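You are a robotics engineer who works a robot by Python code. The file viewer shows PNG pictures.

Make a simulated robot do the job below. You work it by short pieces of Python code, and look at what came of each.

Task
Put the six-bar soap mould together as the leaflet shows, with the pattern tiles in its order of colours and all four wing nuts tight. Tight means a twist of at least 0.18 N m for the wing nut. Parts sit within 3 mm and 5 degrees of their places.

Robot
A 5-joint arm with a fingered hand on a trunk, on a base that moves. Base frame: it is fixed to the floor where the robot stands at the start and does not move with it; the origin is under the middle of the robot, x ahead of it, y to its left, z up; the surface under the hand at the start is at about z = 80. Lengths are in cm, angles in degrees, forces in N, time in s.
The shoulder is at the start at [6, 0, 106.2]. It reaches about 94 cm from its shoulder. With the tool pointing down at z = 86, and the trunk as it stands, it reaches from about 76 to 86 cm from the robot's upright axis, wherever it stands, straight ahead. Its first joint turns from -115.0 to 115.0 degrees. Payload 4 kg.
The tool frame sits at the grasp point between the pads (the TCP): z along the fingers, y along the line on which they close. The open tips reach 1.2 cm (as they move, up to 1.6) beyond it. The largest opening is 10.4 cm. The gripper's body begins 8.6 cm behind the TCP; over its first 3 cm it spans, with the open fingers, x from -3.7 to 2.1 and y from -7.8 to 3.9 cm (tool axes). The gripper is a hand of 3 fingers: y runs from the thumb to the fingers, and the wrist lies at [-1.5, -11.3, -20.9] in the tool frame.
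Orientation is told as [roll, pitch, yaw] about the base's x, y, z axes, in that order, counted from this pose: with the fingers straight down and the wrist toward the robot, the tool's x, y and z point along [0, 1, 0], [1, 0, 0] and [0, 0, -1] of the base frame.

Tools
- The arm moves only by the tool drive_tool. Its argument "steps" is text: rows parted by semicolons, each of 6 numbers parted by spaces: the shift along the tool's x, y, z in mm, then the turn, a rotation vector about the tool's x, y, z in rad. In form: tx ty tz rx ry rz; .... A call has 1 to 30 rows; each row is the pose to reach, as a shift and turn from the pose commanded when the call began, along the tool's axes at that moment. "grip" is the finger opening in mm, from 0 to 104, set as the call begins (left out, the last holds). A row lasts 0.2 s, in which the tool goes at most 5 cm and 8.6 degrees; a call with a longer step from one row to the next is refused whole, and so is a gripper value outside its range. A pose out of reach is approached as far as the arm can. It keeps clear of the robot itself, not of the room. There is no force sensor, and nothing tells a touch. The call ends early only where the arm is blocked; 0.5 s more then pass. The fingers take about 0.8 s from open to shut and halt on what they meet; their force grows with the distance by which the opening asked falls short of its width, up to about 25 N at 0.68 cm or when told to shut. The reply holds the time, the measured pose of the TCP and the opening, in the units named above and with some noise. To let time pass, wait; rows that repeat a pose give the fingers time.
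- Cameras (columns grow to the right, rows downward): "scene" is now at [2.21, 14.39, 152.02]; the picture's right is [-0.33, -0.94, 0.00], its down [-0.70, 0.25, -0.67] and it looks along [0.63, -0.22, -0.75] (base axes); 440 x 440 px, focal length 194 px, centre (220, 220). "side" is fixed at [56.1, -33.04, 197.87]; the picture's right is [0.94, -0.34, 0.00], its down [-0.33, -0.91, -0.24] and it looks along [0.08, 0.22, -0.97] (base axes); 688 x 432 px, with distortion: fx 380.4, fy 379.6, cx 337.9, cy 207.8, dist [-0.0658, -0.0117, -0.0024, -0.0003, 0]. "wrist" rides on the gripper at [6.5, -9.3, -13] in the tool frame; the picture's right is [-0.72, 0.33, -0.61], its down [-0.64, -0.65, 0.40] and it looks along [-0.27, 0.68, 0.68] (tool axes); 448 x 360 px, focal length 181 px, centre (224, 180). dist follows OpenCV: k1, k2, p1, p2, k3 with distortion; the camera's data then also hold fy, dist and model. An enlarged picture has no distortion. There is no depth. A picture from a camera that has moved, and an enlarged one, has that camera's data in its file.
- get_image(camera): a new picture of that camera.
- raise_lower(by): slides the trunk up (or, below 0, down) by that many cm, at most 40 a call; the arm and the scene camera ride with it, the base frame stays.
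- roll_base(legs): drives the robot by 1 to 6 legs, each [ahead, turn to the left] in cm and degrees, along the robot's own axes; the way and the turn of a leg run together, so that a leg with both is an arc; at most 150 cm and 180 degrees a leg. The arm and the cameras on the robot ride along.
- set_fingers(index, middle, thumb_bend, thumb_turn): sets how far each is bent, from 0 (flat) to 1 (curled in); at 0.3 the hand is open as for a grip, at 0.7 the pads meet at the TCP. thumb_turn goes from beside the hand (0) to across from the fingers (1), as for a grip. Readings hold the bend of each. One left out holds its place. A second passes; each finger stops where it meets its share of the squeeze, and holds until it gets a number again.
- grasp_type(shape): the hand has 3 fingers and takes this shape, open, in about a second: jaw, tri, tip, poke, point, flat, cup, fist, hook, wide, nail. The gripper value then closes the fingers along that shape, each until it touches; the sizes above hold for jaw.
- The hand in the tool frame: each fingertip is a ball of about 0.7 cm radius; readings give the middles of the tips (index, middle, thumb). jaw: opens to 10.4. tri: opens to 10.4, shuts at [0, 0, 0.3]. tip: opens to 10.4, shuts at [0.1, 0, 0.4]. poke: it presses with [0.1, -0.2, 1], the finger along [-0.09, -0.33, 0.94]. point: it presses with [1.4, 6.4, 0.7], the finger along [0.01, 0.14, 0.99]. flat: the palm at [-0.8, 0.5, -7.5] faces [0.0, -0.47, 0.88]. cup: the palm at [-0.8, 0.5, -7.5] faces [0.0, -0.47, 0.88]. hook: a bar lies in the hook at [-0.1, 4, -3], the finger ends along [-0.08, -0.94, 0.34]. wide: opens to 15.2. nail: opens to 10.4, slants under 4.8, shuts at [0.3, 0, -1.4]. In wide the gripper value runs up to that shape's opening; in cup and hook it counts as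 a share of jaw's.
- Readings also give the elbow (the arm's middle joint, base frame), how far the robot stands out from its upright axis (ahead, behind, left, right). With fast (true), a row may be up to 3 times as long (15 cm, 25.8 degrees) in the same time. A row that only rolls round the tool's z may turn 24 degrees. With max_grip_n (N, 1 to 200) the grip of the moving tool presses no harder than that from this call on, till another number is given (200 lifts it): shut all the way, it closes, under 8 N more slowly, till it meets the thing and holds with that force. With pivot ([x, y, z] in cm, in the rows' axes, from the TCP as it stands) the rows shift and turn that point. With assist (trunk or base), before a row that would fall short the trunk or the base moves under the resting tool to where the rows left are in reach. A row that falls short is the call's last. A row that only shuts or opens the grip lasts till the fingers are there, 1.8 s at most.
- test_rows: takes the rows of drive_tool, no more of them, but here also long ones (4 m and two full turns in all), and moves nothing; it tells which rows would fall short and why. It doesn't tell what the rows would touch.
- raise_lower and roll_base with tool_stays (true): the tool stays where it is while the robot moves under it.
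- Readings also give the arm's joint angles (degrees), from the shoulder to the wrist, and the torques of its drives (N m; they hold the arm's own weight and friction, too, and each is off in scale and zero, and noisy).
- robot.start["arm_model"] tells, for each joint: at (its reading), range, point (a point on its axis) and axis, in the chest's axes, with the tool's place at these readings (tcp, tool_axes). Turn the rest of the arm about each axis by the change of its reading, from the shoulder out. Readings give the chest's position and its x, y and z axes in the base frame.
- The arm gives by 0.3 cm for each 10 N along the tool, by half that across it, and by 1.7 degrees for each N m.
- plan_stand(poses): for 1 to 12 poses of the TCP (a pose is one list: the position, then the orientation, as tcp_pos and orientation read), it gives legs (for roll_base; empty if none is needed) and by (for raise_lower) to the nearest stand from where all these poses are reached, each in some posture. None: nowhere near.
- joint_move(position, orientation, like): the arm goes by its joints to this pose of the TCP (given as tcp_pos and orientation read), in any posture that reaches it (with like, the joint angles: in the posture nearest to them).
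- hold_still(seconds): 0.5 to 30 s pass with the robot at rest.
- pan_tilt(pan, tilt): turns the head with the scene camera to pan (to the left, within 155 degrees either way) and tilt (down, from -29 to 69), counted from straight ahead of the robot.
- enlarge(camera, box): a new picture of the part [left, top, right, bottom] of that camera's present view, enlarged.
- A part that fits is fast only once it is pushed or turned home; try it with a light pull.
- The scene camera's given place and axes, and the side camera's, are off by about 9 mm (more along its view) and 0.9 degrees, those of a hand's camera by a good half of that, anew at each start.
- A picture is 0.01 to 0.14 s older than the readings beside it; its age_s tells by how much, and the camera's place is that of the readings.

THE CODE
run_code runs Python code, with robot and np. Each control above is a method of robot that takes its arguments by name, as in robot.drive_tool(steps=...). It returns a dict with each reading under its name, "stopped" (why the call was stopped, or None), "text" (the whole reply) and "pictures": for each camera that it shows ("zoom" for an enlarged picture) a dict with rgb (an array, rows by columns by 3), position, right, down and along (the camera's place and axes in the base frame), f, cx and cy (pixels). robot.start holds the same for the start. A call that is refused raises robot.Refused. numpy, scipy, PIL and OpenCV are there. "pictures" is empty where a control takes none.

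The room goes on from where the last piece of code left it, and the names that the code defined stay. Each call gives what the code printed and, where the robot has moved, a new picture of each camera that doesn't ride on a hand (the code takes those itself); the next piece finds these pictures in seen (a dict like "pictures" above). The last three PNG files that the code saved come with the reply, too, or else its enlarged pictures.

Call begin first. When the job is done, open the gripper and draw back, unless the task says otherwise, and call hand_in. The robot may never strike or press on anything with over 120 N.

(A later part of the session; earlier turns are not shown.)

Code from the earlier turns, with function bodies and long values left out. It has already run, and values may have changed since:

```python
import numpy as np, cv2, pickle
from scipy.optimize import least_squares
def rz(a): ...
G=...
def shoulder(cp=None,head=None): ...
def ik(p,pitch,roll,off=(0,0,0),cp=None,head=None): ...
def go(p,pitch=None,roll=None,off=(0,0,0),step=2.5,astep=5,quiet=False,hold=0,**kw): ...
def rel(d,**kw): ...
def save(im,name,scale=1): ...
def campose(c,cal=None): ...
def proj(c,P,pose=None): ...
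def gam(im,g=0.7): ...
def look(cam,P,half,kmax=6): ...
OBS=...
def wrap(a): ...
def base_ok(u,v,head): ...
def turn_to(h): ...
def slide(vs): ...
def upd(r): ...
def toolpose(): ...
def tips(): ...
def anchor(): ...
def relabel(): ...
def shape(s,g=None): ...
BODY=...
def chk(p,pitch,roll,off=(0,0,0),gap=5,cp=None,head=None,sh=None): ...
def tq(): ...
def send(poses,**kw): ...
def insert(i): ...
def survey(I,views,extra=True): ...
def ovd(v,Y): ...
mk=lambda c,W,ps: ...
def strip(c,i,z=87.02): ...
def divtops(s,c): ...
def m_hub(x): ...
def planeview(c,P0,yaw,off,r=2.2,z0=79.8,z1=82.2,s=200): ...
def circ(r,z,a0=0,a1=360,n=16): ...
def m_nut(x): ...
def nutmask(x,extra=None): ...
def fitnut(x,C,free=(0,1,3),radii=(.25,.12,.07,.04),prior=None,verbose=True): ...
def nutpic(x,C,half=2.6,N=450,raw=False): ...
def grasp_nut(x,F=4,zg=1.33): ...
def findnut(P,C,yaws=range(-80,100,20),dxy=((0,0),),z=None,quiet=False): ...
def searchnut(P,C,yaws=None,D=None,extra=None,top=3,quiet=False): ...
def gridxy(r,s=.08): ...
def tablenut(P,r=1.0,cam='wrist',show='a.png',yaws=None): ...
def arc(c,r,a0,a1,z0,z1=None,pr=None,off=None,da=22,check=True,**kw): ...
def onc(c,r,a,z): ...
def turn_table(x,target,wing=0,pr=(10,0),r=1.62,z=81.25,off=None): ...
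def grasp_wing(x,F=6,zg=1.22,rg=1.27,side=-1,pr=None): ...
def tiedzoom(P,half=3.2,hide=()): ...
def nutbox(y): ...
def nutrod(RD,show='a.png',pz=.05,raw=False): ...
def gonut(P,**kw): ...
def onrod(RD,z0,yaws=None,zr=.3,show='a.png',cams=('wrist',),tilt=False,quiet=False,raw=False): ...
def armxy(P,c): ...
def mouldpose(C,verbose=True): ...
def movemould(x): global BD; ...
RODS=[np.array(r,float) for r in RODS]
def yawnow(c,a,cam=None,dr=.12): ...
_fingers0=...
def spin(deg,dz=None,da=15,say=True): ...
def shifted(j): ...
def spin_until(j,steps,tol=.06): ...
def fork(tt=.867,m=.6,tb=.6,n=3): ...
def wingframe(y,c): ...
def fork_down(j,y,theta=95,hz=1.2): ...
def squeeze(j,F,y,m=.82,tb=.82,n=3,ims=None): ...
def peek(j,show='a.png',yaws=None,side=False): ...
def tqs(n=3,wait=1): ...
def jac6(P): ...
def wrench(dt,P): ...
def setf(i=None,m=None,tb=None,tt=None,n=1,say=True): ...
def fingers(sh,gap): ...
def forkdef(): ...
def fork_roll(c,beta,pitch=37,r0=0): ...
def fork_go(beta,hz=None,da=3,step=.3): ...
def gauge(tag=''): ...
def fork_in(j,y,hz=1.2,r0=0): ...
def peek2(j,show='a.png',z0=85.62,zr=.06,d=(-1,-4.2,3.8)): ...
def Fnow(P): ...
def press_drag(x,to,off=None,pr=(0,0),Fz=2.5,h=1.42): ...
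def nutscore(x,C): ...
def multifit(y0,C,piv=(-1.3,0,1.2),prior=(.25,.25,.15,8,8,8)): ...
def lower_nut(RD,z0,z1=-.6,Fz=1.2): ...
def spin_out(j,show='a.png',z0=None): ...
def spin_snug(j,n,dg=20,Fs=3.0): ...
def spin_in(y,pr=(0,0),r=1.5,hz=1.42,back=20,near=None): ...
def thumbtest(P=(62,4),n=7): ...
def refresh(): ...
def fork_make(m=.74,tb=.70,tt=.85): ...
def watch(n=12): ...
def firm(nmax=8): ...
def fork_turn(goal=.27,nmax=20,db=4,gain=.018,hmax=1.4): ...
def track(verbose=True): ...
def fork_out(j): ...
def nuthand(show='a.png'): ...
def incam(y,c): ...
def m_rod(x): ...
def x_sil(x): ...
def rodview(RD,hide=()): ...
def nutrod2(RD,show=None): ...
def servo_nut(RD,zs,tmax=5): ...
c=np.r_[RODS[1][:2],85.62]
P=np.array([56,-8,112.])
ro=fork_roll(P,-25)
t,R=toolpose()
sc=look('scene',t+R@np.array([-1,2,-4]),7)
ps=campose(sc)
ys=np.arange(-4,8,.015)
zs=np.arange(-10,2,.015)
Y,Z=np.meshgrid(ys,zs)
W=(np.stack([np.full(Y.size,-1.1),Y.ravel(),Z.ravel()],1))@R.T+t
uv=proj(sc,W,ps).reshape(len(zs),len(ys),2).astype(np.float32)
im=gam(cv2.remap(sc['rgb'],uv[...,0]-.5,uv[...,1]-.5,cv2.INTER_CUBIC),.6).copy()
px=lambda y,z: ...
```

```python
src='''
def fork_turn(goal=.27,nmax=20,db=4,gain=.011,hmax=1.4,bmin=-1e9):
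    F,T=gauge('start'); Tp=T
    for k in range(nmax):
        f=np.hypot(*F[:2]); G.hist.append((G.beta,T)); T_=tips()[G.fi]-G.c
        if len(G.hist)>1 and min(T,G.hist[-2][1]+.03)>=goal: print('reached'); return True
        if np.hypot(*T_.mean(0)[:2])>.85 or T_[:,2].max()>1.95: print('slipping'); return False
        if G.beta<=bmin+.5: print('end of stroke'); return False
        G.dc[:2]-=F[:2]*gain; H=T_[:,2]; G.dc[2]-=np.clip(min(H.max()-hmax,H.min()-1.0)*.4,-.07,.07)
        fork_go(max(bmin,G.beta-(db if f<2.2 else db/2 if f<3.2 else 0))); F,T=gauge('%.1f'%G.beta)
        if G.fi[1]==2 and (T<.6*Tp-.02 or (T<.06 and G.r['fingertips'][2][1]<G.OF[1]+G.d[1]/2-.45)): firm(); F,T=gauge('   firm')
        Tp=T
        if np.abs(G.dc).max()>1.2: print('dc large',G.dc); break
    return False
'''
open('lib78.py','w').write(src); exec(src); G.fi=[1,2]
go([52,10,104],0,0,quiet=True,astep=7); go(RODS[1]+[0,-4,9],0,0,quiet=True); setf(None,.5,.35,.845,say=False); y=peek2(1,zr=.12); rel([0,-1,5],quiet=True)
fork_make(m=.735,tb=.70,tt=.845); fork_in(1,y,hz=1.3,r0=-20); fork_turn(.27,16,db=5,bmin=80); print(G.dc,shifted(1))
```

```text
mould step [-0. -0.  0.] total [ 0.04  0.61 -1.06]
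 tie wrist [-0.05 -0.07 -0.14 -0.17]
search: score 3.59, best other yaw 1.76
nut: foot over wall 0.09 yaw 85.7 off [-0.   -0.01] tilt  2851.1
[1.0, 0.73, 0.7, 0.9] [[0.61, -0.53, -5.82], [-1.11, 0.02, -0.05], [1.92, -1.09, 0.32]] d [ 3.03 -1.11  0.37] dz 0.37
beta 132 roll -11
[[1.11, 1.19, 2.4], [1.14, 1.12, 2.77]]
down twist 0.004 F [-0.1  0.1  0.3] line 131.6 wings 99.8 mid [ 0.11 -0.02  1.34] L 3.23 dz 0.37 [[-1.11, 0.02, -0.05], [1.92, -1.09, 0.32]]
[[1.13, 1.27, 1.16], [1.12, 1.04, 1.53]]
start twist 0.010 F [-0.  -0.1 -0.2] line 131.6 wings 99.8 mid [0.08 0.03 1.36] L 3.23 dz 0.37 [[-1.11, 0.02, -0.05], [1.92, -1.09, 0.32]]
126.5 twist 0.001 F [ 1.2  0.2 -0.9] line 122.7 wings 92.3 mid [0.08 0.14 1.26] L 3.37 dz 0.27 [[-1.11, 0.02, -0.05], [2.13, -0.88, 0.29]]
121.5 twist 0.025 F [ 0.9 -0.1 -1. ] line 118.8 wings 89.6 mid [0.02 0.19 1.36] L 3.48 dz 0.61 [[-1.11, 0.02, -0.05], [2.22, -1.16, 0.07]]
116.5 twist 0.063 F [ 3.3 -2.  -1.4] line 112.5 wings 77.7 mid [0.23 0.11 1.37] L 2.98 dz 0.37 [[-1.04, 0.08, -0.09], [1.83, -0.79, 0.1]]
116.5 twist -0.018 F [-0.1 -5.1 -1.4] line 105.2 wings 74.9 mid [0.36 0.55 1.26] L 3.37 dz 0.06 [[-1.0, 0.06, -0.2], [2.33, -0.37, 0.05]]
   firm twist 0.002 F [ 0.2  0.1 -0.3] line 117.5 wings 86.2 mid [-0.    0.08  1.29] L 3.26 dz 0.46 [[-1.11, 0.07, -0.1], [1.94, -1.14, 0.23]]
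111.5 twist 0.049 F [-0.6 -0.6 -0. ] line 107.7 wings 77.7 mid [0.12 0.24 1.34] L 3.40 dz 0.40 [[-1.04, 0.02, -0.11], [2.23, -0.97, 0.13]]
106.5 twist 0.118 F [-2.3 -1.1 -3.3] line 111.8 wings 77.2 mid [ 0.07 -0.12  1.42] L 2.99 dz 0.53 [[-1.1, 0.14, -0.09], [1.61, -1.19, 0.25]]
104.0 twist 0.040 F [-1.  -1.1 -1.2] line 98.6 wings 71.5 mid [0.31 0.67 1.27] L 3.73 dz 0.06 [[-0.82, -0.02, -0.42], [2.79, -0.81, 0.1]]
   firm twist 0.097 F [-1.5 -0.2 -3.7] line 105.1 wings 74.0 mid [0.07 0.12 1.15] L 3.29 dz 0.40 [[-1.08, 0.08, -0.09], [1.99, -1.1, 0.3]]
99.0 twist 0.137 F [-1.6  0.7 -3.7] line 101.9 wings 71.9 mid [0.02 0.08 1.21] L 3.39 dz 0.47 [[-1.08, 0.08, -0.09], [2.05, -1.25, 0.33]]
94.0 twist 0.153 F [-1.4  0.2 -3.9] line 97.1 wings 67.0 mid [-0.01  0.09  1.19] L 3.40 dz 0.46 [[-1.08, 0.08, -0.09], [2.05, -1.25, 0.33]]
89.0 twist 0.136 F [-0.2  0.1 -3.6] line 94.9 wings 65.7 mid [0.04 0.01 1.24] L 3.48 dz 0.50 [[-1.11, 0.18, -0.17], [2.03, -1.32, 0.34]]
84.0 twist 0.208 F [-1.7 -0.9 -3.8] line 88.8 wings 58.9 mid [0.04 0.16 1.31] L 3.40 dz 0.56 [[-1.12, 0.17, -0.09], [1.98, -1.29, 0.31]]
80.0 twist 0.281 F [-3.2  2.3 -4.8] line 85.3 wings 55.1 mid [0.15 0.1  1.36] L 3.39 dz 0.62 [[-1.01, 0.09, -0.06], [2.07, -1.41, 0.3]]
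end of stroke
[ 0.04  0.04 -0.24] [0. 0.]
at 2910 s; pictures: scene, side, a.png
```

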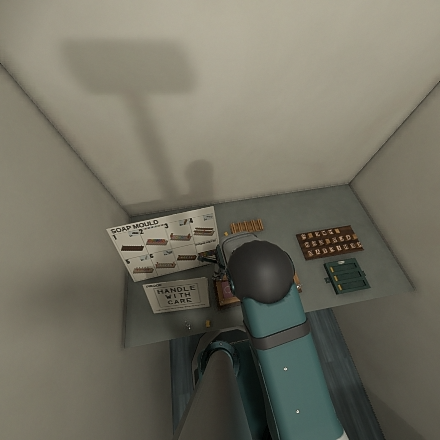

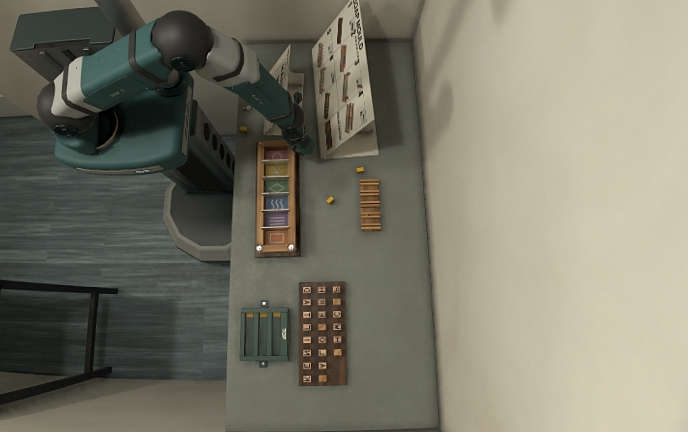

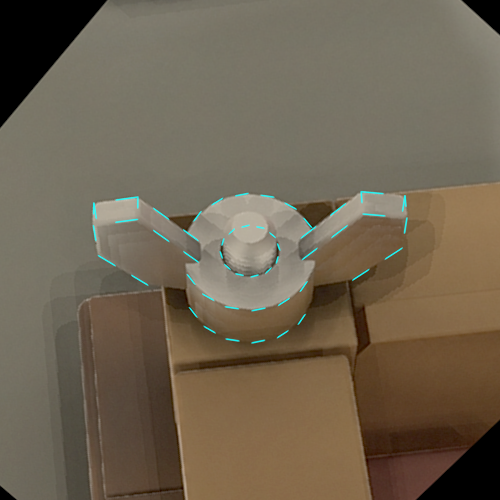

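```python
fork_out(1); go(RODS[1]+[0,-4,9],0,0,quiet=True,astep=7); shape('poke'); y=peek2(1,zr=.12); rel([0,-2,6],quiet=True)
print(_fingers0('poke',0)); print(BODY)
setf(i=.5,m=.7,n=2); send([G.cmd]*10); print(G.r['bend'],G.r['fingertips'])
c=robot.get_image(camera='wrist')['pictures']['wrist']; save(gam(c['rgb'],.6),'b.png')
```

```text
free 99 twist 0.023 F [ 0.5 -0.2 -1.1] line 101.6 wings 69.1 mid [0.17 0.12 1.12] L 3.16 dz 0.46 [[-1.04, 0.12, -0.09], [1.88, -1.13, 0.28]]
last twist against a zero in the air: 0.287 [-3.2  2.6 -3.1]
mould step [ 0.    0.   -0.02] total [ 0.05  0.61 -1.07]
 tie wrist [ 0.06 -0.12 -0.11  0.13]
search: score 3.92, best other yaw 1.76
nut: foot over wall 0.05 yaw 54.4 off [-0.06  0.03] tilt  2929.9
[((0.3, 0.7, 0.35), 0.75), ((0.3, 1.645, -1.5), 0.9), ((0.3, 3.165, -3.6), 0.95), ((0.3, 3.054, -6), 1.0), ((-1, 3.2, -3.4), 0.95), ((-1, 0.4, -3.4), 0.9), ((-1, -0.4, -4.8), 0.8), ((1, 0, -3.8), 0.9), ((0.5, -2, -2.8), 0.9), ((0, -3.8, -5.3), 1.2)]
[((-0.2, 2.3, -8.6), 1.8), ((-1, 0, -10), 2.7), ((-1.2, -3, -11.5), 3.1), ((-1.5, -6, -14), 3.7), ((-1.5, -8.5, -17), 3.9), ((6.9, -10, -13.8), 2.4), ((3.5, -8.5, -14.5), 1.4), ((np.float64(-1.52), np.float64(-11.35), np.float64(-20.92)), 4.6), ((0, -3.3, -8), 2)]
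{'index': 0.5, 'middle': 0.7} [0.96, 0.7, 1.0, 0.96] [[0.42, -2.92, -5.02], [-1.12, 0.71, 0.36], [0.79, -0.77, -2.88]]
[0.96, 0.7, 1.0, 0.96] [[0.42, -2.92, -5.02], [-1.12, 0.71, 0.36], [0.79, -0.77, -2.88]]
at 2937 s; pictures: scene, side, a.png, b.png
```

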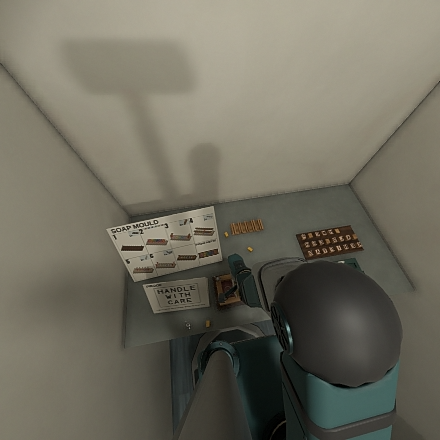

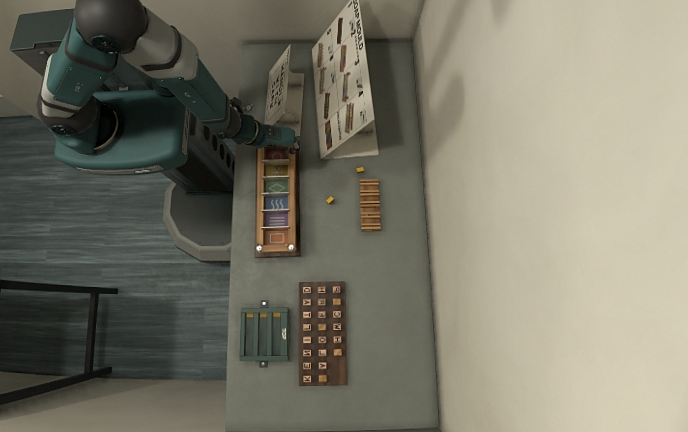

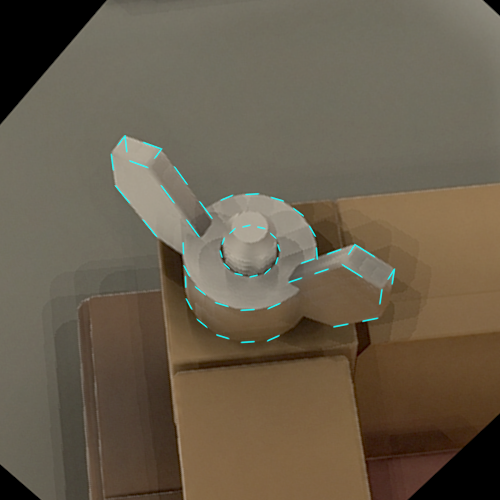

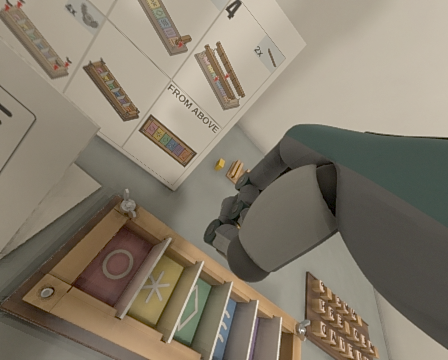

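```python
src='''
def fingers(sh,gap):
    if sh!='fingers': return _fingers0(sh,gap)
    a,b,c=[np.array(p) for p in G.r['fingertips']]
    L=[(tuple(c),.75),((c[0],c[1]*.85-1.0,c[2]-2.3),.9),((c[0]*.5,c[1]*.5-2.3,-5.8),1.2)] if c[2]>-2 else [(tuple(c),.9),((.5,-2,-2.8),.9),((0,-3.8,-5.3),1.2)]
    for t in(a,b):
        if t[2]<-3: L+=[((t[0],3.2,-5),.95),((t[0],.4,-4.2),.9),(tuple(t),.8)]
        elif t[1]<.35: L+=[(tuple(t),.72),((t[0],1.6,-.75),.8),((t[0],3.75,-2.9),.85)]
        else: L+=[(tuple(t),.72),((t[0],t[1]*.8+1.45,-1.05),.85),((t[0],t[1]*.4+3.5,-3.3),.9)]
    return L+[((0,3.2,-6),1.2)]
def forkdef():
    F=np.array(G.r['fingertips']); i,j=G.fi; G.OF=(F[i]+F[j])/2; G.d=F[j]-F[i]
def fork_pr(c,beta,pr0=(0,0),cp=None,head=None):
    def f(x):
        t,R,q,az=ik(c,x[0],x[1],G.OF,cp,head); d=R@G.d; return [wrap(np.degrees(np.arctan2(d[1],d[0]))-beta),d[2]*20,.25*(x[0]-G.p0)]
    return least_squares(f,pr0).x
def fork_go(beta,hz=None,da=3,step=.3):
    G.hz=G.hz if hz is None else hz; P=G.c+[0,0,G.hz]+G.dc; pr=(37,fork_roll(P,beta,r0=G.pr[1])) if G.p0 is None else fork_pr(P,beta,G.pr)
    go(P,*pr,G.OF,quiet=True,step=step,astep=da); G.beta=beta
def gauge(tag=''):
    dt=tqs()-G.t0; F,T,M=wrench(dt,G.c+[0,0,1.3]); T_=tips()[G.fi]-G.c; d=T_[1]-T_[0]; b=np.degrees(np.arctan2(d[1],d[0])); yw=b-np.degrees(np.arcsin(min(1,1.7/np.hypot(*d[:2]))))
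    print(tag,'twist %.3f'%T,'F',np.round(F,1),'line %.1f wings %.1f'%(b,yw),'mid',np.round(T_.mean(0),2),'L %.2f dz %.2f'%(np.hypot(*d[:2]),d[2]),[G.r['fingertips'][i] for i in G.fi]); return F,T
'''
open('lib79.py','w').write(src); exec(src)
setf(tb=.3,tt=1,n=2); setf(i=.5,m=.7,n=2); setf(tb=1.0,n=3); send([G.cmd]*10); print(G.r['bend'],G.r['fingertips'])
G.fi=[1,0]; G.p0=0; forkdef(); print(G.d,np.linalg.norm(G.d))
cp=np.array([8.2,-4,128]); c=np.r_[RODS[1][:2],85.62]; pr=(0,0)
for beta in(100,90,70,50,30,15):
    pr=fork_pr(c+[0,0,1.25],beta,pr,cp,-30); t,R,q,az=ik(c+[0,0,1.25],*pr,G.OF,cp,-30); print(beta,np.round(pr,1),'dz %.2f'%(R@G.d)[2],end=' '); chk(c+[0,0,1.25],*pr,G.OF,cp=cp,head=-30)
c_=robot.get_image(camera='wrist')['pictures']['wrist']; save(gam(c_['rgb'],.6),'b.png')
```

```text
{'thumb_bend': 0.3, 'thumb_turn': 1.0} [0.5, 0.7, 0.33, 0.98] [[0.63, 3.41, 0.36], [-1.12, 0.71, 0.36], [-0.05, -5.97, 0.05]]
{'index': 0.5, 'middle': 0.7} [0.5, 0.7, 0.33, 0.98] [[0.63, 3.41, 0.36], [-1.12, 0.71, 0.36], [-0.05, -5.97, 0.05]]
{'thumb_bend': 1.0} [0.5, 0.7, 1.0, 0.37] [[0.6, 3.35, 0.45], [-1.12, 0.71, 0.36], [3.88, 3.36, -3.33]]
[0.5, 0.7, 1.0, 0.37] [[0.6, 3.35, 0.45], [-1.12, 0.71, 0.36], [3.88, 3.36, -3.33]]
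[1.72 2.64 0.09] 3.1521579909642856
100 [-16.5 -25. ] dz -0.08 q [-78.   64.8 112.6 -50.9 -25. ] ok az 48.0 {'proof': 1.5, 'mould': 0.5, 'divs': 2.1}
90 [ -7.6 -12.2] dz -0.03 q [-77.5  61.4 110.3 -36.3 -12.2] ok az 47.5 {'proof': 0.9, 'mould': 0.5, 'divs': 3.0}
70 [ 1.8 12. ] dz 0.01 q [-76.5  59.6 106.4 -21.2  12. ] ok az 46.5 {'proof': 1.5, 'mould': 0.6, 'divs': 3.9}
50 [ 4.9 35.2] dz 0.01 q [-75.9  59.5 105.7 -17.4  35.2] ok az 45.9 {'proof': 3.2, 'mould': 0.5, 'divs': 4.1}
30 [ 3.6 58.6] dz 0.01 q [-75.7  60.1 107.6 -21.1  58.6] ok az 45.7 {'proof': 5.0, 'mould': 0.5, 'divs': 3.8}
15 [-0.8 77. ] dz -0.00 q [-75.8  61.6 110.3 -29.7  77. ] ok az 45.8 {'proof': 5.1, 'mould': 0.6, 'divs': 2.7}
at 2951 s; pictures: scene, side, b.png
```

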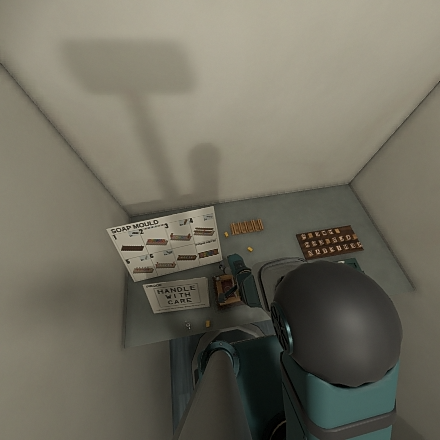

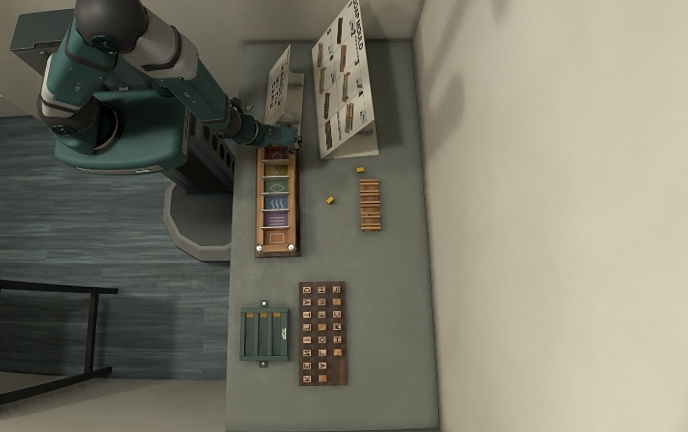

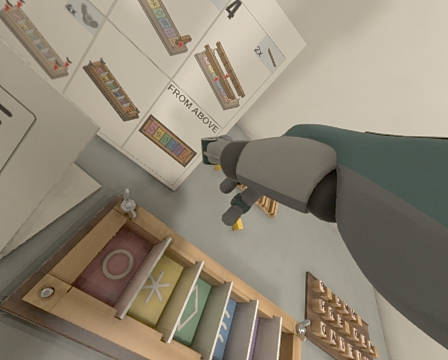

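```python
src='''
def steep_make(i=.51,m=.7):
    send([G.cmd],max_grip_n=200); shape('jaw',100); shape('poke'); send([G.cmd]*3); setf(i=i,m=m,n=2,say=False); send([G.cmd]*8); G.fi=[1,0]; G.p0=0; forkdef(); print(G.r['bend'],G.r['fingertips'],np.round(G.d,2))
'''
open('lib80.py','w').write(src); exec(src)
steep_make(); pr=(0,0)
for beta in(100,90,70,50,30,15):
    pr=fork_pr(c+[0,0,1.25],beta,pr,cp,-30); t,R,q,az=ik(c+[0,0,1.25],*pr,G.OF,cp,-30); print(beta,np.round(pr,1),'dz %.2f'%(R@G.d)[2],end=' '); chk(c+[0,0,1.25],*pr,G.OF,cp=cp,head=-30)
print(base_ok(8.2,-4,-30))
```

```text
[0.36, 0.7, 1.0, 1.0] [[0.65, 4.87, 0.63], [-1.09, 0.69, 0.35], [0.62, -0.32, -4.15]] [1.74 4.18 0.28]
100 [-26.3 -40.4] dz -0.08 q [-78.3  70.4 113.8 -67.5 -40.4] ok az 48.3 {'proof': 2.1, 'mould': 0.5, 'divs': 0.6}
90 [-15.6 -26.8] dz -0.04 q [-77.8  64.3 113.6 -50.6 -26.8] ok az 47.8 {'proof': 2.2, 'mould': 0.5, 'divs': 1.6}
70 [-3.9 -0.5] dz -0.01 q [-76.9  60.1 110.5 -31.5  -0.5] ok az 46.9 {'proof': 3.8, 'mould': 0.5, 'divs': 3.2}
50 [-0.2 24.2] dz -0.00 q [-76.4  59.6 109.5 -26.4  24.2] ok az 46.4 {'proof': 5.3, 'mould': 0.6, 'divs': 3.6}
30 [-1.9 49.2] dz -0.00 q [-76.2  60.6 111.  -30.6  49.2] ok az 46.2 {'proof': 5.8, 'mould': 0.8, 'divs': 3.7}
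15 [-7.5 69. ] dz -0.02 q [-76.3  63.4 113.2 -41.1  69. ] ok az 46.3 {'proof': 5.6, 'mould': 0.9, 'divs': 2.7}
True
at 2964 s; pictures: scene, side
```

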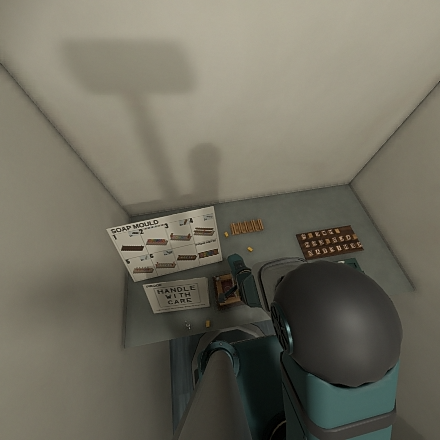

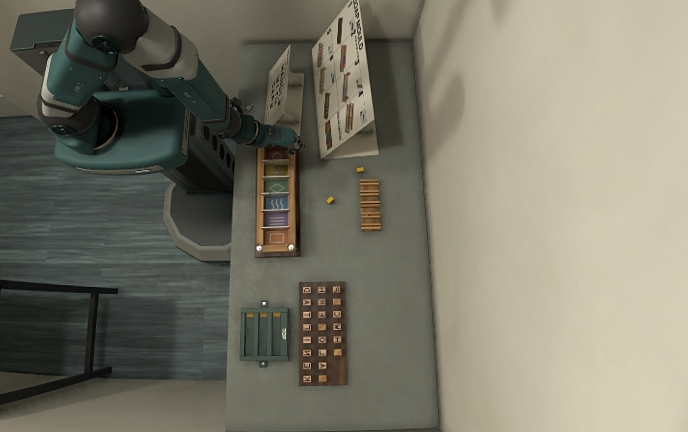

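```python
for l in G.log[-7:]: print(l['time_s'],l['shape'],l['bend'],l['fingertips'])
setf(i=.51); send([G.cmd]*8); print(G.r['bend'],G.r['fingertips'])
c_=look('wrist',toolpose()[0],7); save(gam(c_['rgb'],.6),'b.png')
```

```text
2957.8 fingers [0.61, 0.83, 1.0, 1.0] [[0.44, 1.09, 0.56], [-0.92, -0.44, -2.69], [0.62, -0.32, -4.15]]
2959.1 fingers [0.46, 0.75, 1.0, 1.0] [[0.58, 3.21, 0.84], [-1.02, -0.07, -0.69], [0.62, -0.32, -4.15]]
2960.0 fingers [0.37, 0.7, 1.0, 1.0] [[0.67, 4.54, 0.62], [-1.09, 0.69, 0.35], [0.62, -0.32, -4.15]]
2960.6 fingers [0.36, 0.7, 1.0, 1.0] [[0.74, 4.76, 0.66], [-1.09, 0.69, 0.35], [0.62, -0.32, -4.15]]
2961.2 fingers [0.36, 0.7, 1.0, 1.0] [[0.59, 4.81, 0.65], [-1.09, 0.69, 0.35], [0.62, -0.32, -4.15]]
2961.8 fingers [0.36, 0.7, 1.0, 1.0] [[0.59, 4.81, 0.65], [-1.09, 0.69, 0.35], [0.62, -0.32, -4.15]]
2963.5 fingers [0.36, 0.7, 1.0, 1.0] [[0.65, 4.87, 0.63], [-1.09, 0.69, 0.35], [0.62, -0.32, -4.15]]
{'index': 0.51} [0.51, 0.7, 1.0, 1.0] [[0.54, 3.17, 0.38], [-1.09, 0.69, 0.35], [0.62, -0.32, -4.15]]
[0.51, 0.7, 1.0, 1.0] [[0.54, 3.17, 0.38], [-1.09, 0.69, 0.35], [0.62, -0.32, -4.15]]
at 2968 s; pictures: scene, side, b.png
```

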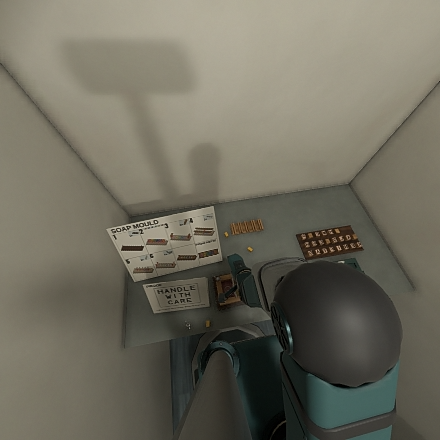

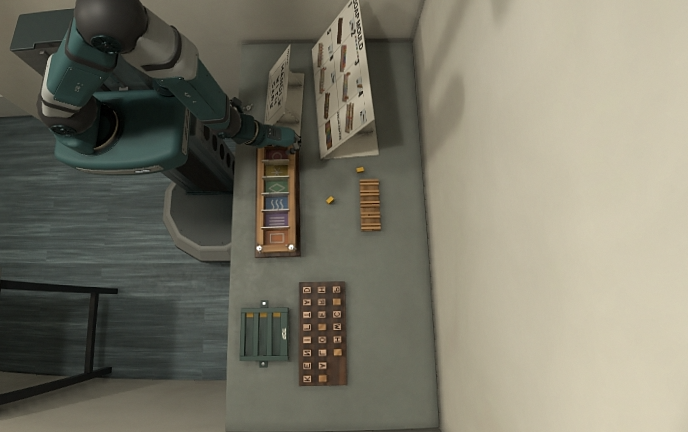

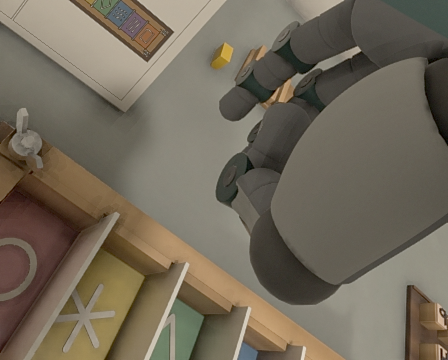

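```python
forkdef(); go([52,26,104],0,0,quiet=True); go([54,24,113],0,0,quiet=True); slide(-10); turn_to(-30); anchor(); print(G.cp,G.head,shoulder(),G.q)
upd(robot.pan_tilt(pan=62,tilt=58))
pr=(0,0)
for beta in(100,90,70,50,30,15):
    pr=fork_pr(c+[0,0,1.25],beta,pr); t,R,q,az=ik(c+[0,0,1.25],*pr,G.OF); print(beta,np.round(pr,1),'dz %.2f'%(R@G.d)[2],end=' '); chk(c+[0,0,1.25],*pr,G.OF)
go([46,24,100],0,0,quiet=True); go(RODS[1]+[0,-4,8],0,0,G.OF,quiet=True); y=peek2(1,zr=.12,d=(-2,-4.2,3.8))
```

```text
base [  8.23  -3.87 128.09] head -89.9 shoulder [  8.25  -9.87 128.09]
[  8.23  -3.9  127.98] -29.877920683462563 [ 13.43  -6.89 127.98] [-54.8  12.2 132.   -1.1  -0.3]
100 [-14.5 -24.4] dz -0.07 q [-77.9  63.9 112.3 -47.7 -24.4] ok az 48.0 {'proof': 2.3, 'mould': 0.5, 'divs': 2.3}
90 [ -6.  -11.8] dz -0.02 q [-77.3  61.  109.7 -33.7 -11.8] ok az 47.4 {'proof': 2.8, 'mould': 0.5, 'divs': 3.2}
70 [ 2.9 12. ] dz 0.01 q [-76.4  59.5 105.8 -19.4  12. ] ok az 46.5 {'proof': 3.7, 'mould': 0.6, 'divs': 3.9}
50 [ 5.8 34.9] dz 0.02 q [-75.8  59.4 105.1 -15.7  34.9] ok az 45.9 {'proof': 5.2, 'mould': 0.5, 'divs': 4.2}
30 [ 4.7 58. ] dz 0.01 q [-75.5  59.9 107.1 -19.3  58. ] ok az 45.6 {'proof': 5.0, 'mould': 0.5, 'divs': 3.9}
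15 [ 0.5 76.2] dz 0.00 q [-75.6  61.3 109.8 -27.6  76.2] ok az 45.7 {'proof': 5.0, 'mould': 0.6, 'divs': 2.9}
mould step [-0.    0.    0.05] total [ 0.04  0.61 -1.02]
 tie wrist [-0.03  0.05 -0.07  0.16]
search: score 3.00, best other yaw 1.55
nut: foot over wall 0.01 yaw 54.5 off [0.01 0.08] tilt  2987.0
at 2987 s; pictures: scene, side, a.png
```

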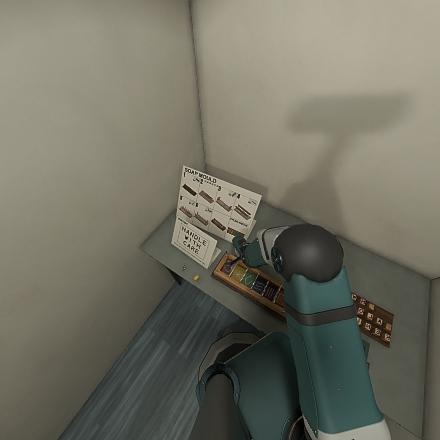

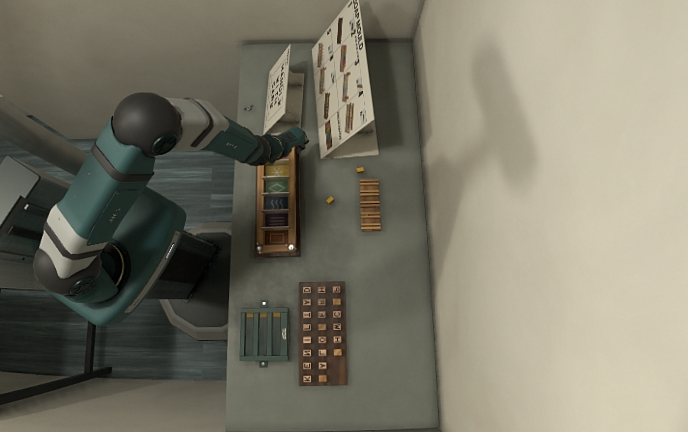

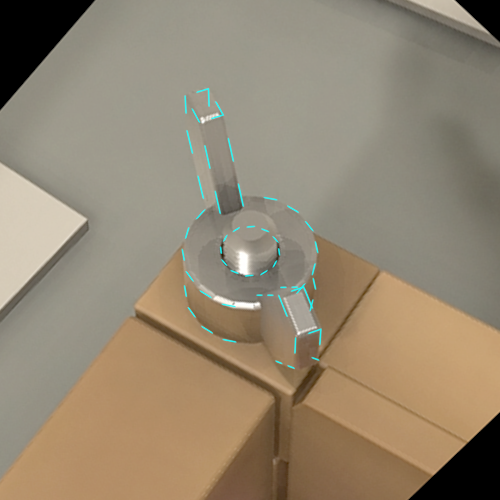

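```python
src='''
def steep_in(j,y,span=95,hz=1.25,entry=12,flip=0):
    G.c=c=armxy(np.r_[RODS[j][:2],85.62],G.C[0]); G.dc=np.zeros(3); forkdef(); L=np.linalg.norm(G.d); beta=y[3]+flip+np.degrees(np.arcsin(1.7/L))+entry
    Bs=np.arange(beta-span,beta+.1,span/10); pr=fork_pr(c+[0,0,hz],Bs[5]); G.minclear=.3; go(c+[0,0,4.5],*pr,G.OF,quiet=True,astep=7); relabel(); TQ=[]
    for b in Bs: fork_go(b,3.0,da=6,step=1); TQ.append(tqs(3,2))
    G.minclear=-.2; relabel(); fork_go(beta,2.6); print('beta %.0f'%beta,np.round((tips()[G.fi]-c)@rz(y[3]),2).tolist()); G.t0=tqs()
    fork_go(beta,hz); gauge('down'); print(np.round((tips()[G.fi]-c)@rz(y[3]),2).tolist()); TQ=np.array(TQ); G.zero=(Bs,TQ+tqs(6)-TQ[-1]); G.hist=[]
def zero():
    if G.zero is not None: Bs,TQ=G.zero; G.t0=np.array([np.polyval(np.polyfit(Bs-Bs[-1],TQ[:,i],4),G.beta-Bs[-1]) for i in range(5)])
_gauge0=gauge
def gauge(tag=''):
    if tag!='down': zero()
    return _gauge0(tag)
'''
open('lib81.py','w').write(src); exec(src); G.zero=None
steep_in(1,y); fork_turn(.26,8,db=4); print(G.dc,shifted(1)); save(gam(look('scene',G.c+[0,0,1.5],6)['rgb'],.6),'a.png')
```

```text
beta 101 [[-1.02, -1.1, 2.62], [1.07, 1.01, 2.55]]
down twist 0.015 F [-0.4 -0.4  0.6] line 99.8 wings 64.9 mid [-0.01  0.17  1.33] L 2.97 dz -0.07 [[-1.09, 0.69, 0.35], [0.54, 3.17, 0.38]]
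[[-0.91, -0.95, 1.36], [1.17, 1.16, 1.29]]
start twist -0.010 F [ 0.1 -0.  -0.1] line 99.8 wings 64.9 mid [-0.01  0.17  1.33] L 2.97 dz -0.07 [[-1.09, 0.69, 0.35], [0.54, 3.17, 0.38]]
97.5 twist -0.011 F [-0.1 -0.3  0.2] line 96.6 wings 61.6 mid [0.06 0.1  1.35] L 2.97 dz -0.05 [[-1.09, 0.69, 0.35], [0.54, 3.17, 0.38]]
93.5 twist -0.004 F [-0.1 -0.2  0.2] line 93.2 wings 58.2 mid [-0.02  0.06  1.29] L 2.97 dz -0.05 [[-1.09, 0.69, 0.35], [0.54, 3.17, 0.38]]
89.5 twist -0.008 F [-0.2 -0.4  0.2] line 89.4 wings 54.4 mid [-0.02  0.02  1.33] L 2.97 dz -0.03 [[-1.09, 0.69, 0.35], [0.54, 3.17, 0.38]]
85.5 twist 0.011 F [ 0.2 -0.1 -0.3] line 88.9 wings 55.2 mid [-0.05  0.18  1.44] L 3.06 dz -0.04 [[-1.09, 0.69, 0.35], [0.75, 3.14, 0.4]]
81.5 twist 0.041 F [-0.2 -0.9  0.2] line 82.5 wings 47.3 mid [-0.02  0.19  1.25] L 2.95 dz -0.10 [[-1.2, 0.77, 0.35], [0.46, 3.21, 0.48]]
77.5 twist 0.039 F [-0.8 -1.3  0.5] line 88.4 wings 48.5 mid [0.13 0.21 1.32] L 2.65 dz 0.02 [[-1.29, 1.12, 0.42], [0.55, 3.03, 0.44]]
73.5 twist 0.102 F [-2.6 -0.3 -0.7] line 78.8 wings 32.4 mid [-0.14  0.04  1.49] L 2.35 dz 0.27 [[-0.93, 0.79, 0.53], [0.55, 2.62, 0.31]]
71.5 twist 0.065 F [-0.1  0.6 -0.3] line 65.8 wings 38.9 mid [-0.1  -0.06  1.36] L 3.76 dz 0.03 [[-1.17, 0.12, 0.35], [0.58, 3.45, 0.34]]
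[0.04 0.04 0.06] [-0.15 -0.13]
at 3050 s; pictures: scene, side, a.png
```

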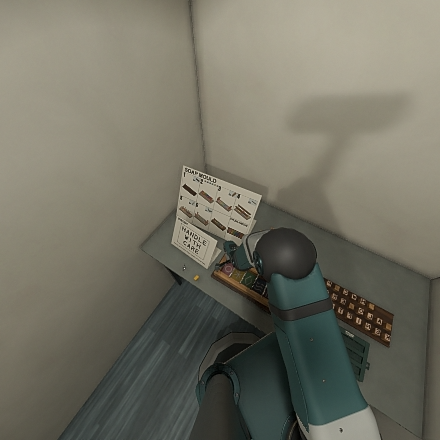

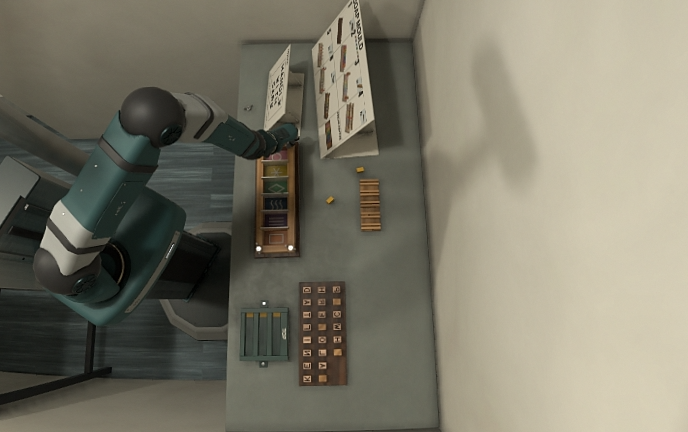

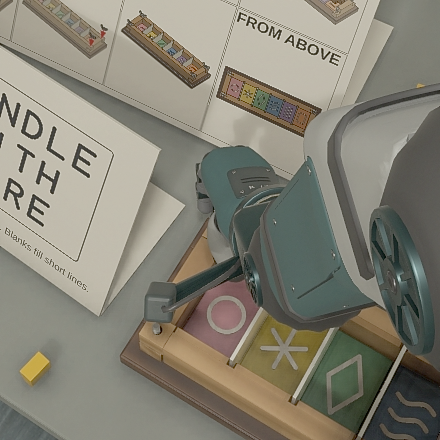

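```python
for k in range(14):
    send([G.cmd]); F,T,M=wrench(tq()-G.t0,G.c+[0,0,1.3]); print(G.r['time_s'],'T %.2f'%T,np.round(F,1),G.r['bend'][:2],G.r['fingertips'][:2])
print(shifted(1)); save(gam(look('wrist',G.c+[0,0,1.5],4)['rgb'],.6),'a.png')
```

```text
3050.6 T 0.02 [ 1.8  3.5 -1.7] [0.56, 0.68] [[0.58, 2.59, 0.27], [-0.91, 1.09, 0.24]]
3051.3 T 0.00 [-1.4 -0.7  1.5] [0.48, 0.71] [[0.59, 3.53, 0.38], [-1.05, 0.34, 0.25]]
3052.2 T 0.04 [ 1.3 -0.3 -0.8] [0.5, 0.71] [[0.46, 3.33, 0.4], [-1.25, 0.54, 0.44]]
3052.9 T 0.06 [-1.3  1.2  0.6] [0.49, 0.69] [[0.69, 3.35, 0.4], [-0.93, 0.85, 0.21]]
3053.6 T 0.01 [-0.1  0.1 -0.8] [0.48, 0.71] [[0.6, 3.6, 0.41], [-1.28, 0.28, 0.43]]
3054.3 T -0.02 [ 0.1  0.1 -2.1] [0.51, 0.68] [[0.63, 3.17, 0.39], [-1.0, 1.03, 0.46]]
3055.0 T 0.07 [ 2.8  3.8 -0.8] [0.51, 0.71] [[0.56, 3.24, 0.35], [-1.01, 0.53, 0.3]]
3055.8 T 0.04 [ 0.1  0.1 -0.9] [0.51, 0.71] [[0.56, 2.96, 0.46], [-1.26, 0.33, 0.46]]
3056.5 T 0.01 [-0.3  1.4 -0.8] [0.49, 0.68] [[0.61, 3.51, 0.39], [-0.85, 1.09, 0.16]]
3057.2 T 0.01 [-0.8 -0.9  1.8] [0.53, 0.71] [[0.64, 2.86, 0.28], [-1.16, 0.28, 0.44]]
3057.9 T 0.00 [ 0.1 -0.3 -2.1] [0.5, 0.68] [[0.59, 3.31, 0.35], [-1.1, 1.06, 0.36]]
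3058.6 T 0.02 [1.  1.9 0.7] [0.5, 0.7] [[0.59, 3.26, 0.3], [-0.98, 0.58, 0.32]]
3059.3 T 0.05 [ 0.4 -0.3 -0.9] [0.54, 0.71] [[0.59, 2.79, 0.35], [-1.18, 0.49, 0.25]]
3060.0 T 0.01 [-0.5  0.6  0.2] [0.46, 0.68] [[0.59, 3.85, 0.39], [-0.92, 1.14, 0.2]]
[-0.15 -0.13]
at 3060 s; pictures: scene, side, a.png
```

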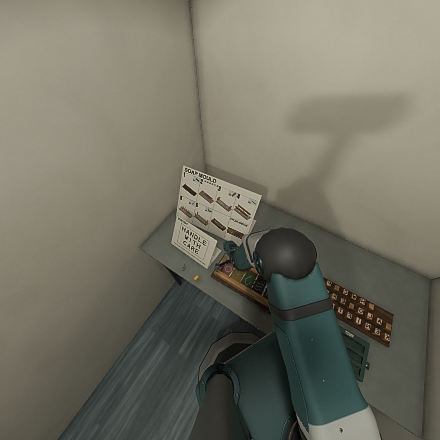

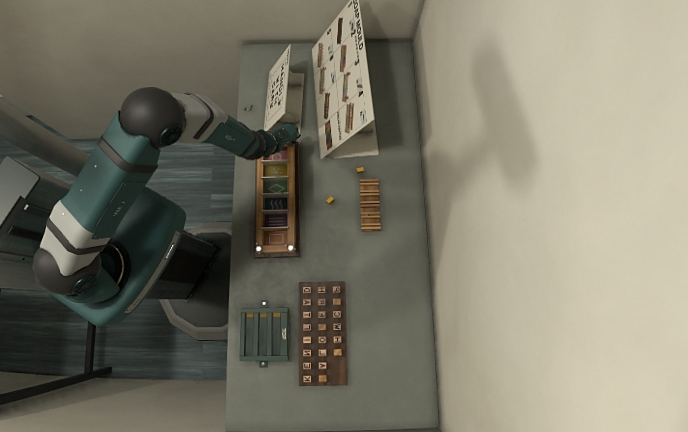

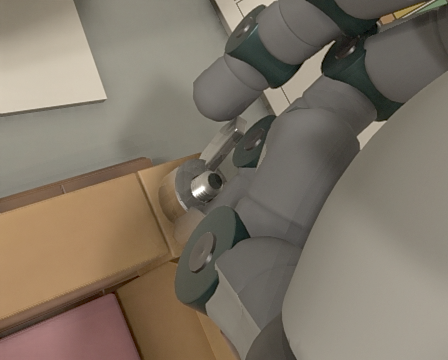

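```python
for b in(80,88,96): fork_go(b)
rel([0,0,3],step=.7,quiet=True); rel([0,0,3],quiet=True); G.minclear=.3; G.zero=None
go(RODS[1]+[-2,-5,8],0,0,quiet=True,astep=7); shape('jaw',100); y=peek2(1,zr=.12,d=(-5,-4.2,4.5)); rel([0,-1,5],quiet=True)
G.fi=[1,2]; G.p0=0; fork_make(m=.655,tb=.675,tt=.965); c=np.r_[RODS[1][:2],85.62]; pr=(0,-30)
for beta in(200,215,230,245,260,275):
    pr=fork_pr(c+[0,0,1.25],beta,pr); t,R,q,az=ik(c+[0,0,1.25],*pr,G.OF); print(beta,np.round(pr,1),'dz %.2f'%(R@G.d)[2],'lean %.0f'%np.degrees(np.arccos(-R[2,2])),end=' '); chk(c+[0,0,1.25],*pr,G.OF)
```

```text
mould step [-0.17 -0.12 -0.08] total [-0.13  0.48 -1.11]
 tie wrist [ 0.01  0.01 -0.1   0.03]
search: score 2.54, best other yaw 1.68
nut: foot over wall -0.00 yaw 43.1 off [0.03 0.03] tilt  3071.3
[1.0, 0.65, 0.66, 0.99] [[0.59, -0.5, -5.78], [-1.12, 1.46, 0.4], [0.46, -1.23, 0.28]] d [ 1.58 -2.69 -0.12] dz 1.71
200 [-1.1 -3.9] dz 0.00 lean 3 q [-77.2  60.9 104.2 -23.2  -3.9] ok az 47.4 {'proof': 1.6, 'mould': 0.6, 'divs': 4.5}
215 [  2.5 -21. ] dz -0.01 lean 12 q [-78.4  60.6 101.9 -17.1 -21. ] ok az 48.5 {'proof': -0.1, 'mould': 0.5, 'divs': 4.4}
230 [  3.5 -37.7] dz -0.01 lean 22 q [-79.5  60.7 101.5 -15.7 -37.7] ok az 49.6 {'proof': -0.1, 'mould': 0.5, 'divs': 4.1}
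245 [  2.3 -54.6] dz -0.01 lean 31 q [-80.5  60.9 103.  -18.5 -54.6] ok az 50.6 {'proof': 0.0, 'mould': 0.5, 'divs': 3.8}
260 [ -1.6 -72.1] dz 0.01 lean 42 q [-81.4  61.7 106.1 -26.4 -72.1] ok az 51.5 {'proof': 0.9, 'mould': 0.5, 'divs': 3.5}
275 [-10. -91.] dz 0.04 lean 58 q [-81.9  65.  109.9 -41.9 -91. ] ok az 52.1 {'proof': 1.2, 'mould': 0.5, 'divs': 3.0}
at 3087 s; pictures: scene, side, a.png
```

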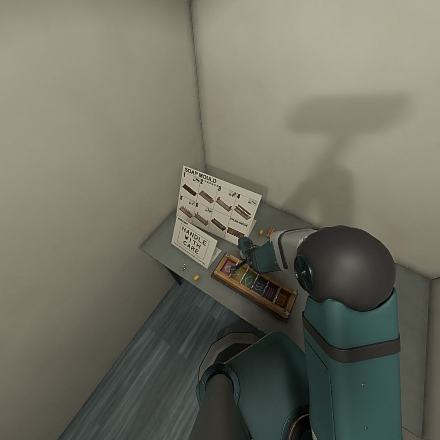

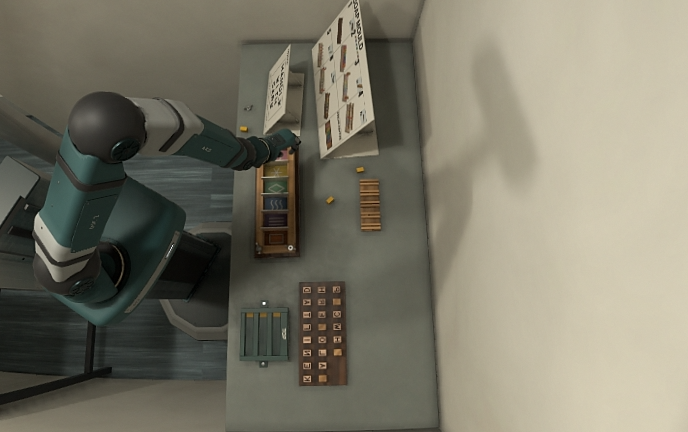

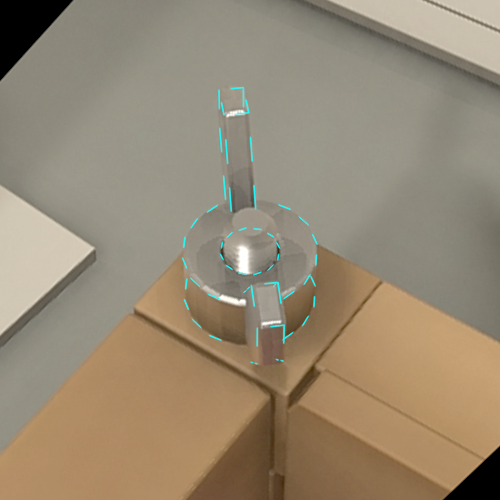

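```python
src='''
def fingers(sh,gap):
    if sh!='fingers': return _fingers0(sh,gap)
    a,b,c=[np.array(p) for p in G.r['fingertips']]
    L=[(tuple(c),.75),((c[0],c[1]*.85-1.0,c[2]-2.3),.9),((c[0]*.5,c[1]*.5-2.3,-5.8),1.2)] if c[2]>-2 else [(tuple(c),.9),((.5,-2,-2.8),.9),((0,-3.8,-5.3),1.2)]
    for t in(a,b):
        if t[2]<-3: L+=[((t[0],3.2,-5),.95),((t[0],.4,-4.2),.9),(tuple(t),.8)]
        elif t[1]<.75:
            s=np.clip((.39-t[2])/.7,0,1.2); L+=[(tuple(t),.72)]+[((t[0]+e,1.9-.3*s,-1.3+.55*s),.76) for e in(-.25,.25)]+[((t[0]+e,3.75,-3.45+.55*s),.8) for e in(-.25,.25)]
        else: L+=[(tuple(t),.72),((t[0],t[1]*.8+1.35,-1.3),.85),((t[0],t[1]*.4+3.5,-3.45),.9)]
    return L+[((0,3.2,-6),1.2)]
'''
open('lib82.py','w').write(src); exec(src)
G.fi=[1,2]; G.p0=None; G.zero=None; fork_make(m=.72,tb=.735,tt=.845)
D=OBS['divs']; D=D[(D[:,1]>27)&(D[:,2]>86.5)]; print(np.round(D.max(0)-RODS[1],2),np.round(D.min(0)-RODS[1],2))
for beta in (90,70,50,30,15,0):
    ro=fork_roll(c+[0,0,1.3],beta,r0=50); print(beta,round(ro,1),end=' '); chk(c+[0,0,1.3],37,ro,G.OF)
```

```text
[1.0, 0.72, 0.8, 0.86] [[0.59, -0.5, -5.78], [-1.11, 0.27, 0.09], [1.85, 0.1, -0.19]] d [ 2.96 -0.17 -0.28] dz 0.33
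[-0.26 -6.06  0.08] [-8.77 -6.46 -0.2 ]
90 43.9 q [-74.4  68.7  75.   36.3  43.9] ok az 44.5 {'proof': 3.9, 'mould': 0.4, 'divs': 3.9}
70 63.8 q [-74.3  67.1  78.9  34.1  63.8] ok az 44.4 {'proof': 4.4, 'mould': 0.4, 'divs': 3.3}
50 84.1 q [-74.6  65.6  82.5  31.9  84.1] ok az 44.7 {'proof': 4.8, 'mould': 0.4, 'divs': 2.5}
30 104.9 q [-75.4  64.4  85.5  30.1 104.9] ok az 45.5 {'proof': 5.0, 'mould': 0.4, 'divs': 0.8}
15 120.7 q [-76.2  63.8  87.1  29.2 120.7] ok az 46.4 {'proof': 5.1, 'mould': 0.4, 'divs': 0.3}
0 136.7 q [-77.3  63.4  88.   28.6 136.7] ok az 47.4 {'proof': 5.0, 'mould': 0.4, 'divs': 0.5}
at 3094 s; pictures: scene, side
```

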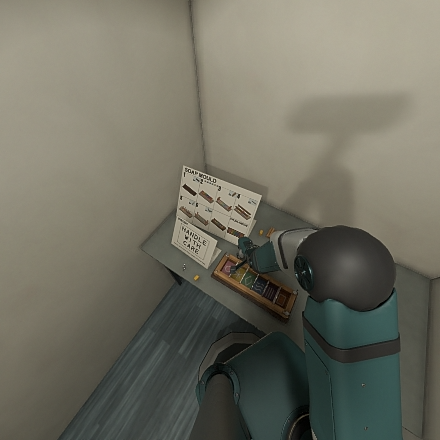

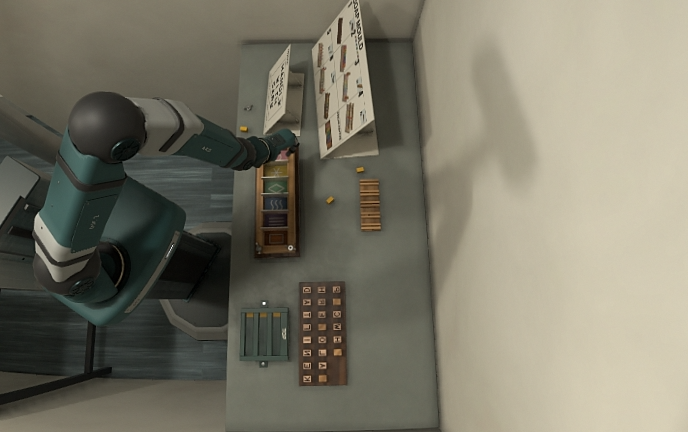

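```python
src='''
def fork_go(beta,hz=None,da=3,step=.3):
    G.hz=G.hz if hz is None else hz; P=G.c+[0,0,G.hz]+G.dc; go(P,G.fp,fork_roll(P,beta,G.fp,r0=G.pr[1]),G.OF,quiet=True,step=step,astep=da); G.beta=beta
def fork_in(j,y,span=95,hz=1.3,entry=13,flip=0,r0=0):
    G.zero=None; G.c=c=armxy(np.r_[RODS[j][:2],85.62],G.C[0]); G.dc=np.zeros(3); forkdef(); L=np.linalg.norm(G.d); beta=y[3]+flip+np.degrees(np.arcsin(1.7/L))+entry
    Bs=np.arange(beta-span,beta+.1,span/8); ro=fork_roll(c+[0,0,hz],Bs[4],G.fp,r0); print('roll',ro); G.minclear=.3; go(c+[0,0,7],G.fp,ro,G.OF,quiet=True,astep=7); go(c+[0,0,4],G.fp,ro,G.OF,quiet=True); relabel(); TQ=[]
    for b in Bs: fork_go(b,3.2,da=6,step=1); TQ.append(tqs(3,2))
    G.minclear=-.2; relabel(); forkdef(); fork_go(beta,2.6); print('beta %.0f'%beta,np.round((tips()[G.fi]-c)@rz(y[3]),2).tolist()); G.t0=tqs()
    fork_go(beta,hz); gauge('down'); print(np.round((tips()[G.fi]-c)@rz(y[3]),2).tolist()); TQ=np.array(TQ); G.zero=(Bs,TQ+tqs(6)-TQ[-1]); G.hist=[]
'''
open('lib83.py','w').write(src); exec(src); G.fp=46
fork_in(1,y,span=85,r0=80); fork_turn(.26,10,db=4,bmin=10,hmax=1.45); print(G.dc,shifted(1)); save(gam(look('scene',G.c+[0,0,1.5],6)['rgb'],.6),'a.png')
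```

```text
roll 85.72957609226992
beta 91 [[-1.05, -1.08, 2.64], [0.95, 1.13, 2.65]]
down twist 0.001 F [-0.1 -0.1  0. ] line 90.8 wings 56.0 mid [-0.03  0.08  1.34] L 2.98 dz 0.01 [[-1.11, 0.27, 0.09], [1.85, 0.1, -0.19]]
[[-0.97, -1.03, 1.34], [1.03, 1.18, 1.34]]
start twist -0.003 F [-0.   0.1 -0.1] line 90.8 wings 56.0 mid [-0.06  0.12  1.33] L 2.98 dz 0.01 [[-1.11, 0.27, 0.09], [1.85, 0.1, -0.19]]
86.9 twist 0.018 F [-0.6  1.   0.2] line 88.2 wings 51.7 mid [-0.06  0.05  1.33] L 2.86 dz -0.08 [[-1.0, 0.27, 0.0], [1.85, 0.1, -0.19]]
82.9 twist 0.052 F [-1.1  3.2 -0.4] line 84.5 wings 49.5 mid [0.02 0.06 1.59] L 2.96 dz 0.30 [[-0.99, 0.34, 0.12], [1.91, -0.12, -0.35]]
82.9 twist 0.031 F [-0.7  1.  -0.6] line 83.5 wings 48.2 mid [0.01 0.13 1.52] L 2.94 dz 0.13 [[-0.99, 0.3, 0.21], [1.91, 0.0, -0.17]]
78.9 twist 0.049 F [-1.6  2.1 -0.9] line 83.3 wings 47.2 mid [-0.11  0.13  1.42] L 2.88 dz 0.12 [[-0.98, 0.2, 0.21], [1.86, -0.25, -0.04]]
76.9 twist 0.015 F [-0.4  0.3 -0.1] line 84.4 wings 49.6 mid [-0.21  0.11  1.3 ] L 2.97 dz -0.00 [[-1.06, 0.26, 0.0], [1.87, -0.25, -0.07]]
72.9 twist 0.036 F [-0.6  0.2 -0.1] line 84.5 wings 50.7 mid [0.   0.24 1.4 ] L 3.05 dz 0.10 [[-0.95, 0.44, 0.02], [2.01, -0.31, 0.01]]
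68.9 twist 0.057 F [ 0.3 -0.2 -0.2] line 78.2 wings 43.3 mid [-0.14  0.25  1.39] L 2.97 dz -0.04 [[-0.96, 0.31, 0.03], [1.96, -0.26, 0.02]]
64.9 twist 0.096 F [ 0.4 -1.2 -0.6] line 81.7 wings 50.5 mid [-0.49  0.35  1.74] L 3.28 dz 0.14 [[-1.06, -0.03, -0.04], [2.04, -1.11, 0.08]]
60.9 twist 0.083 F [ 0.8 -1.4 -0.5] line 63.5 wings 30.2 mid [-0.12  0.21  1.44] L 3.10 dz 0.13 [[-1.14, 0.34, 0.13], [1.9, -0.1, -0.28]]
56.9 twist 0.034 F [-0.6 -0.5  0.1] line 31.8 wings 1.5 mid [ 0.73 -0.48  1.18] L 3.37 dz -0.47 [[-1.19, 0.36, -0.05], [1.88, 1.5, -0.98]]
[ 0.04 -0.06 -0.07] [-0.35  0.15]
at 3165 s; pictures: scene, side, a.png
```

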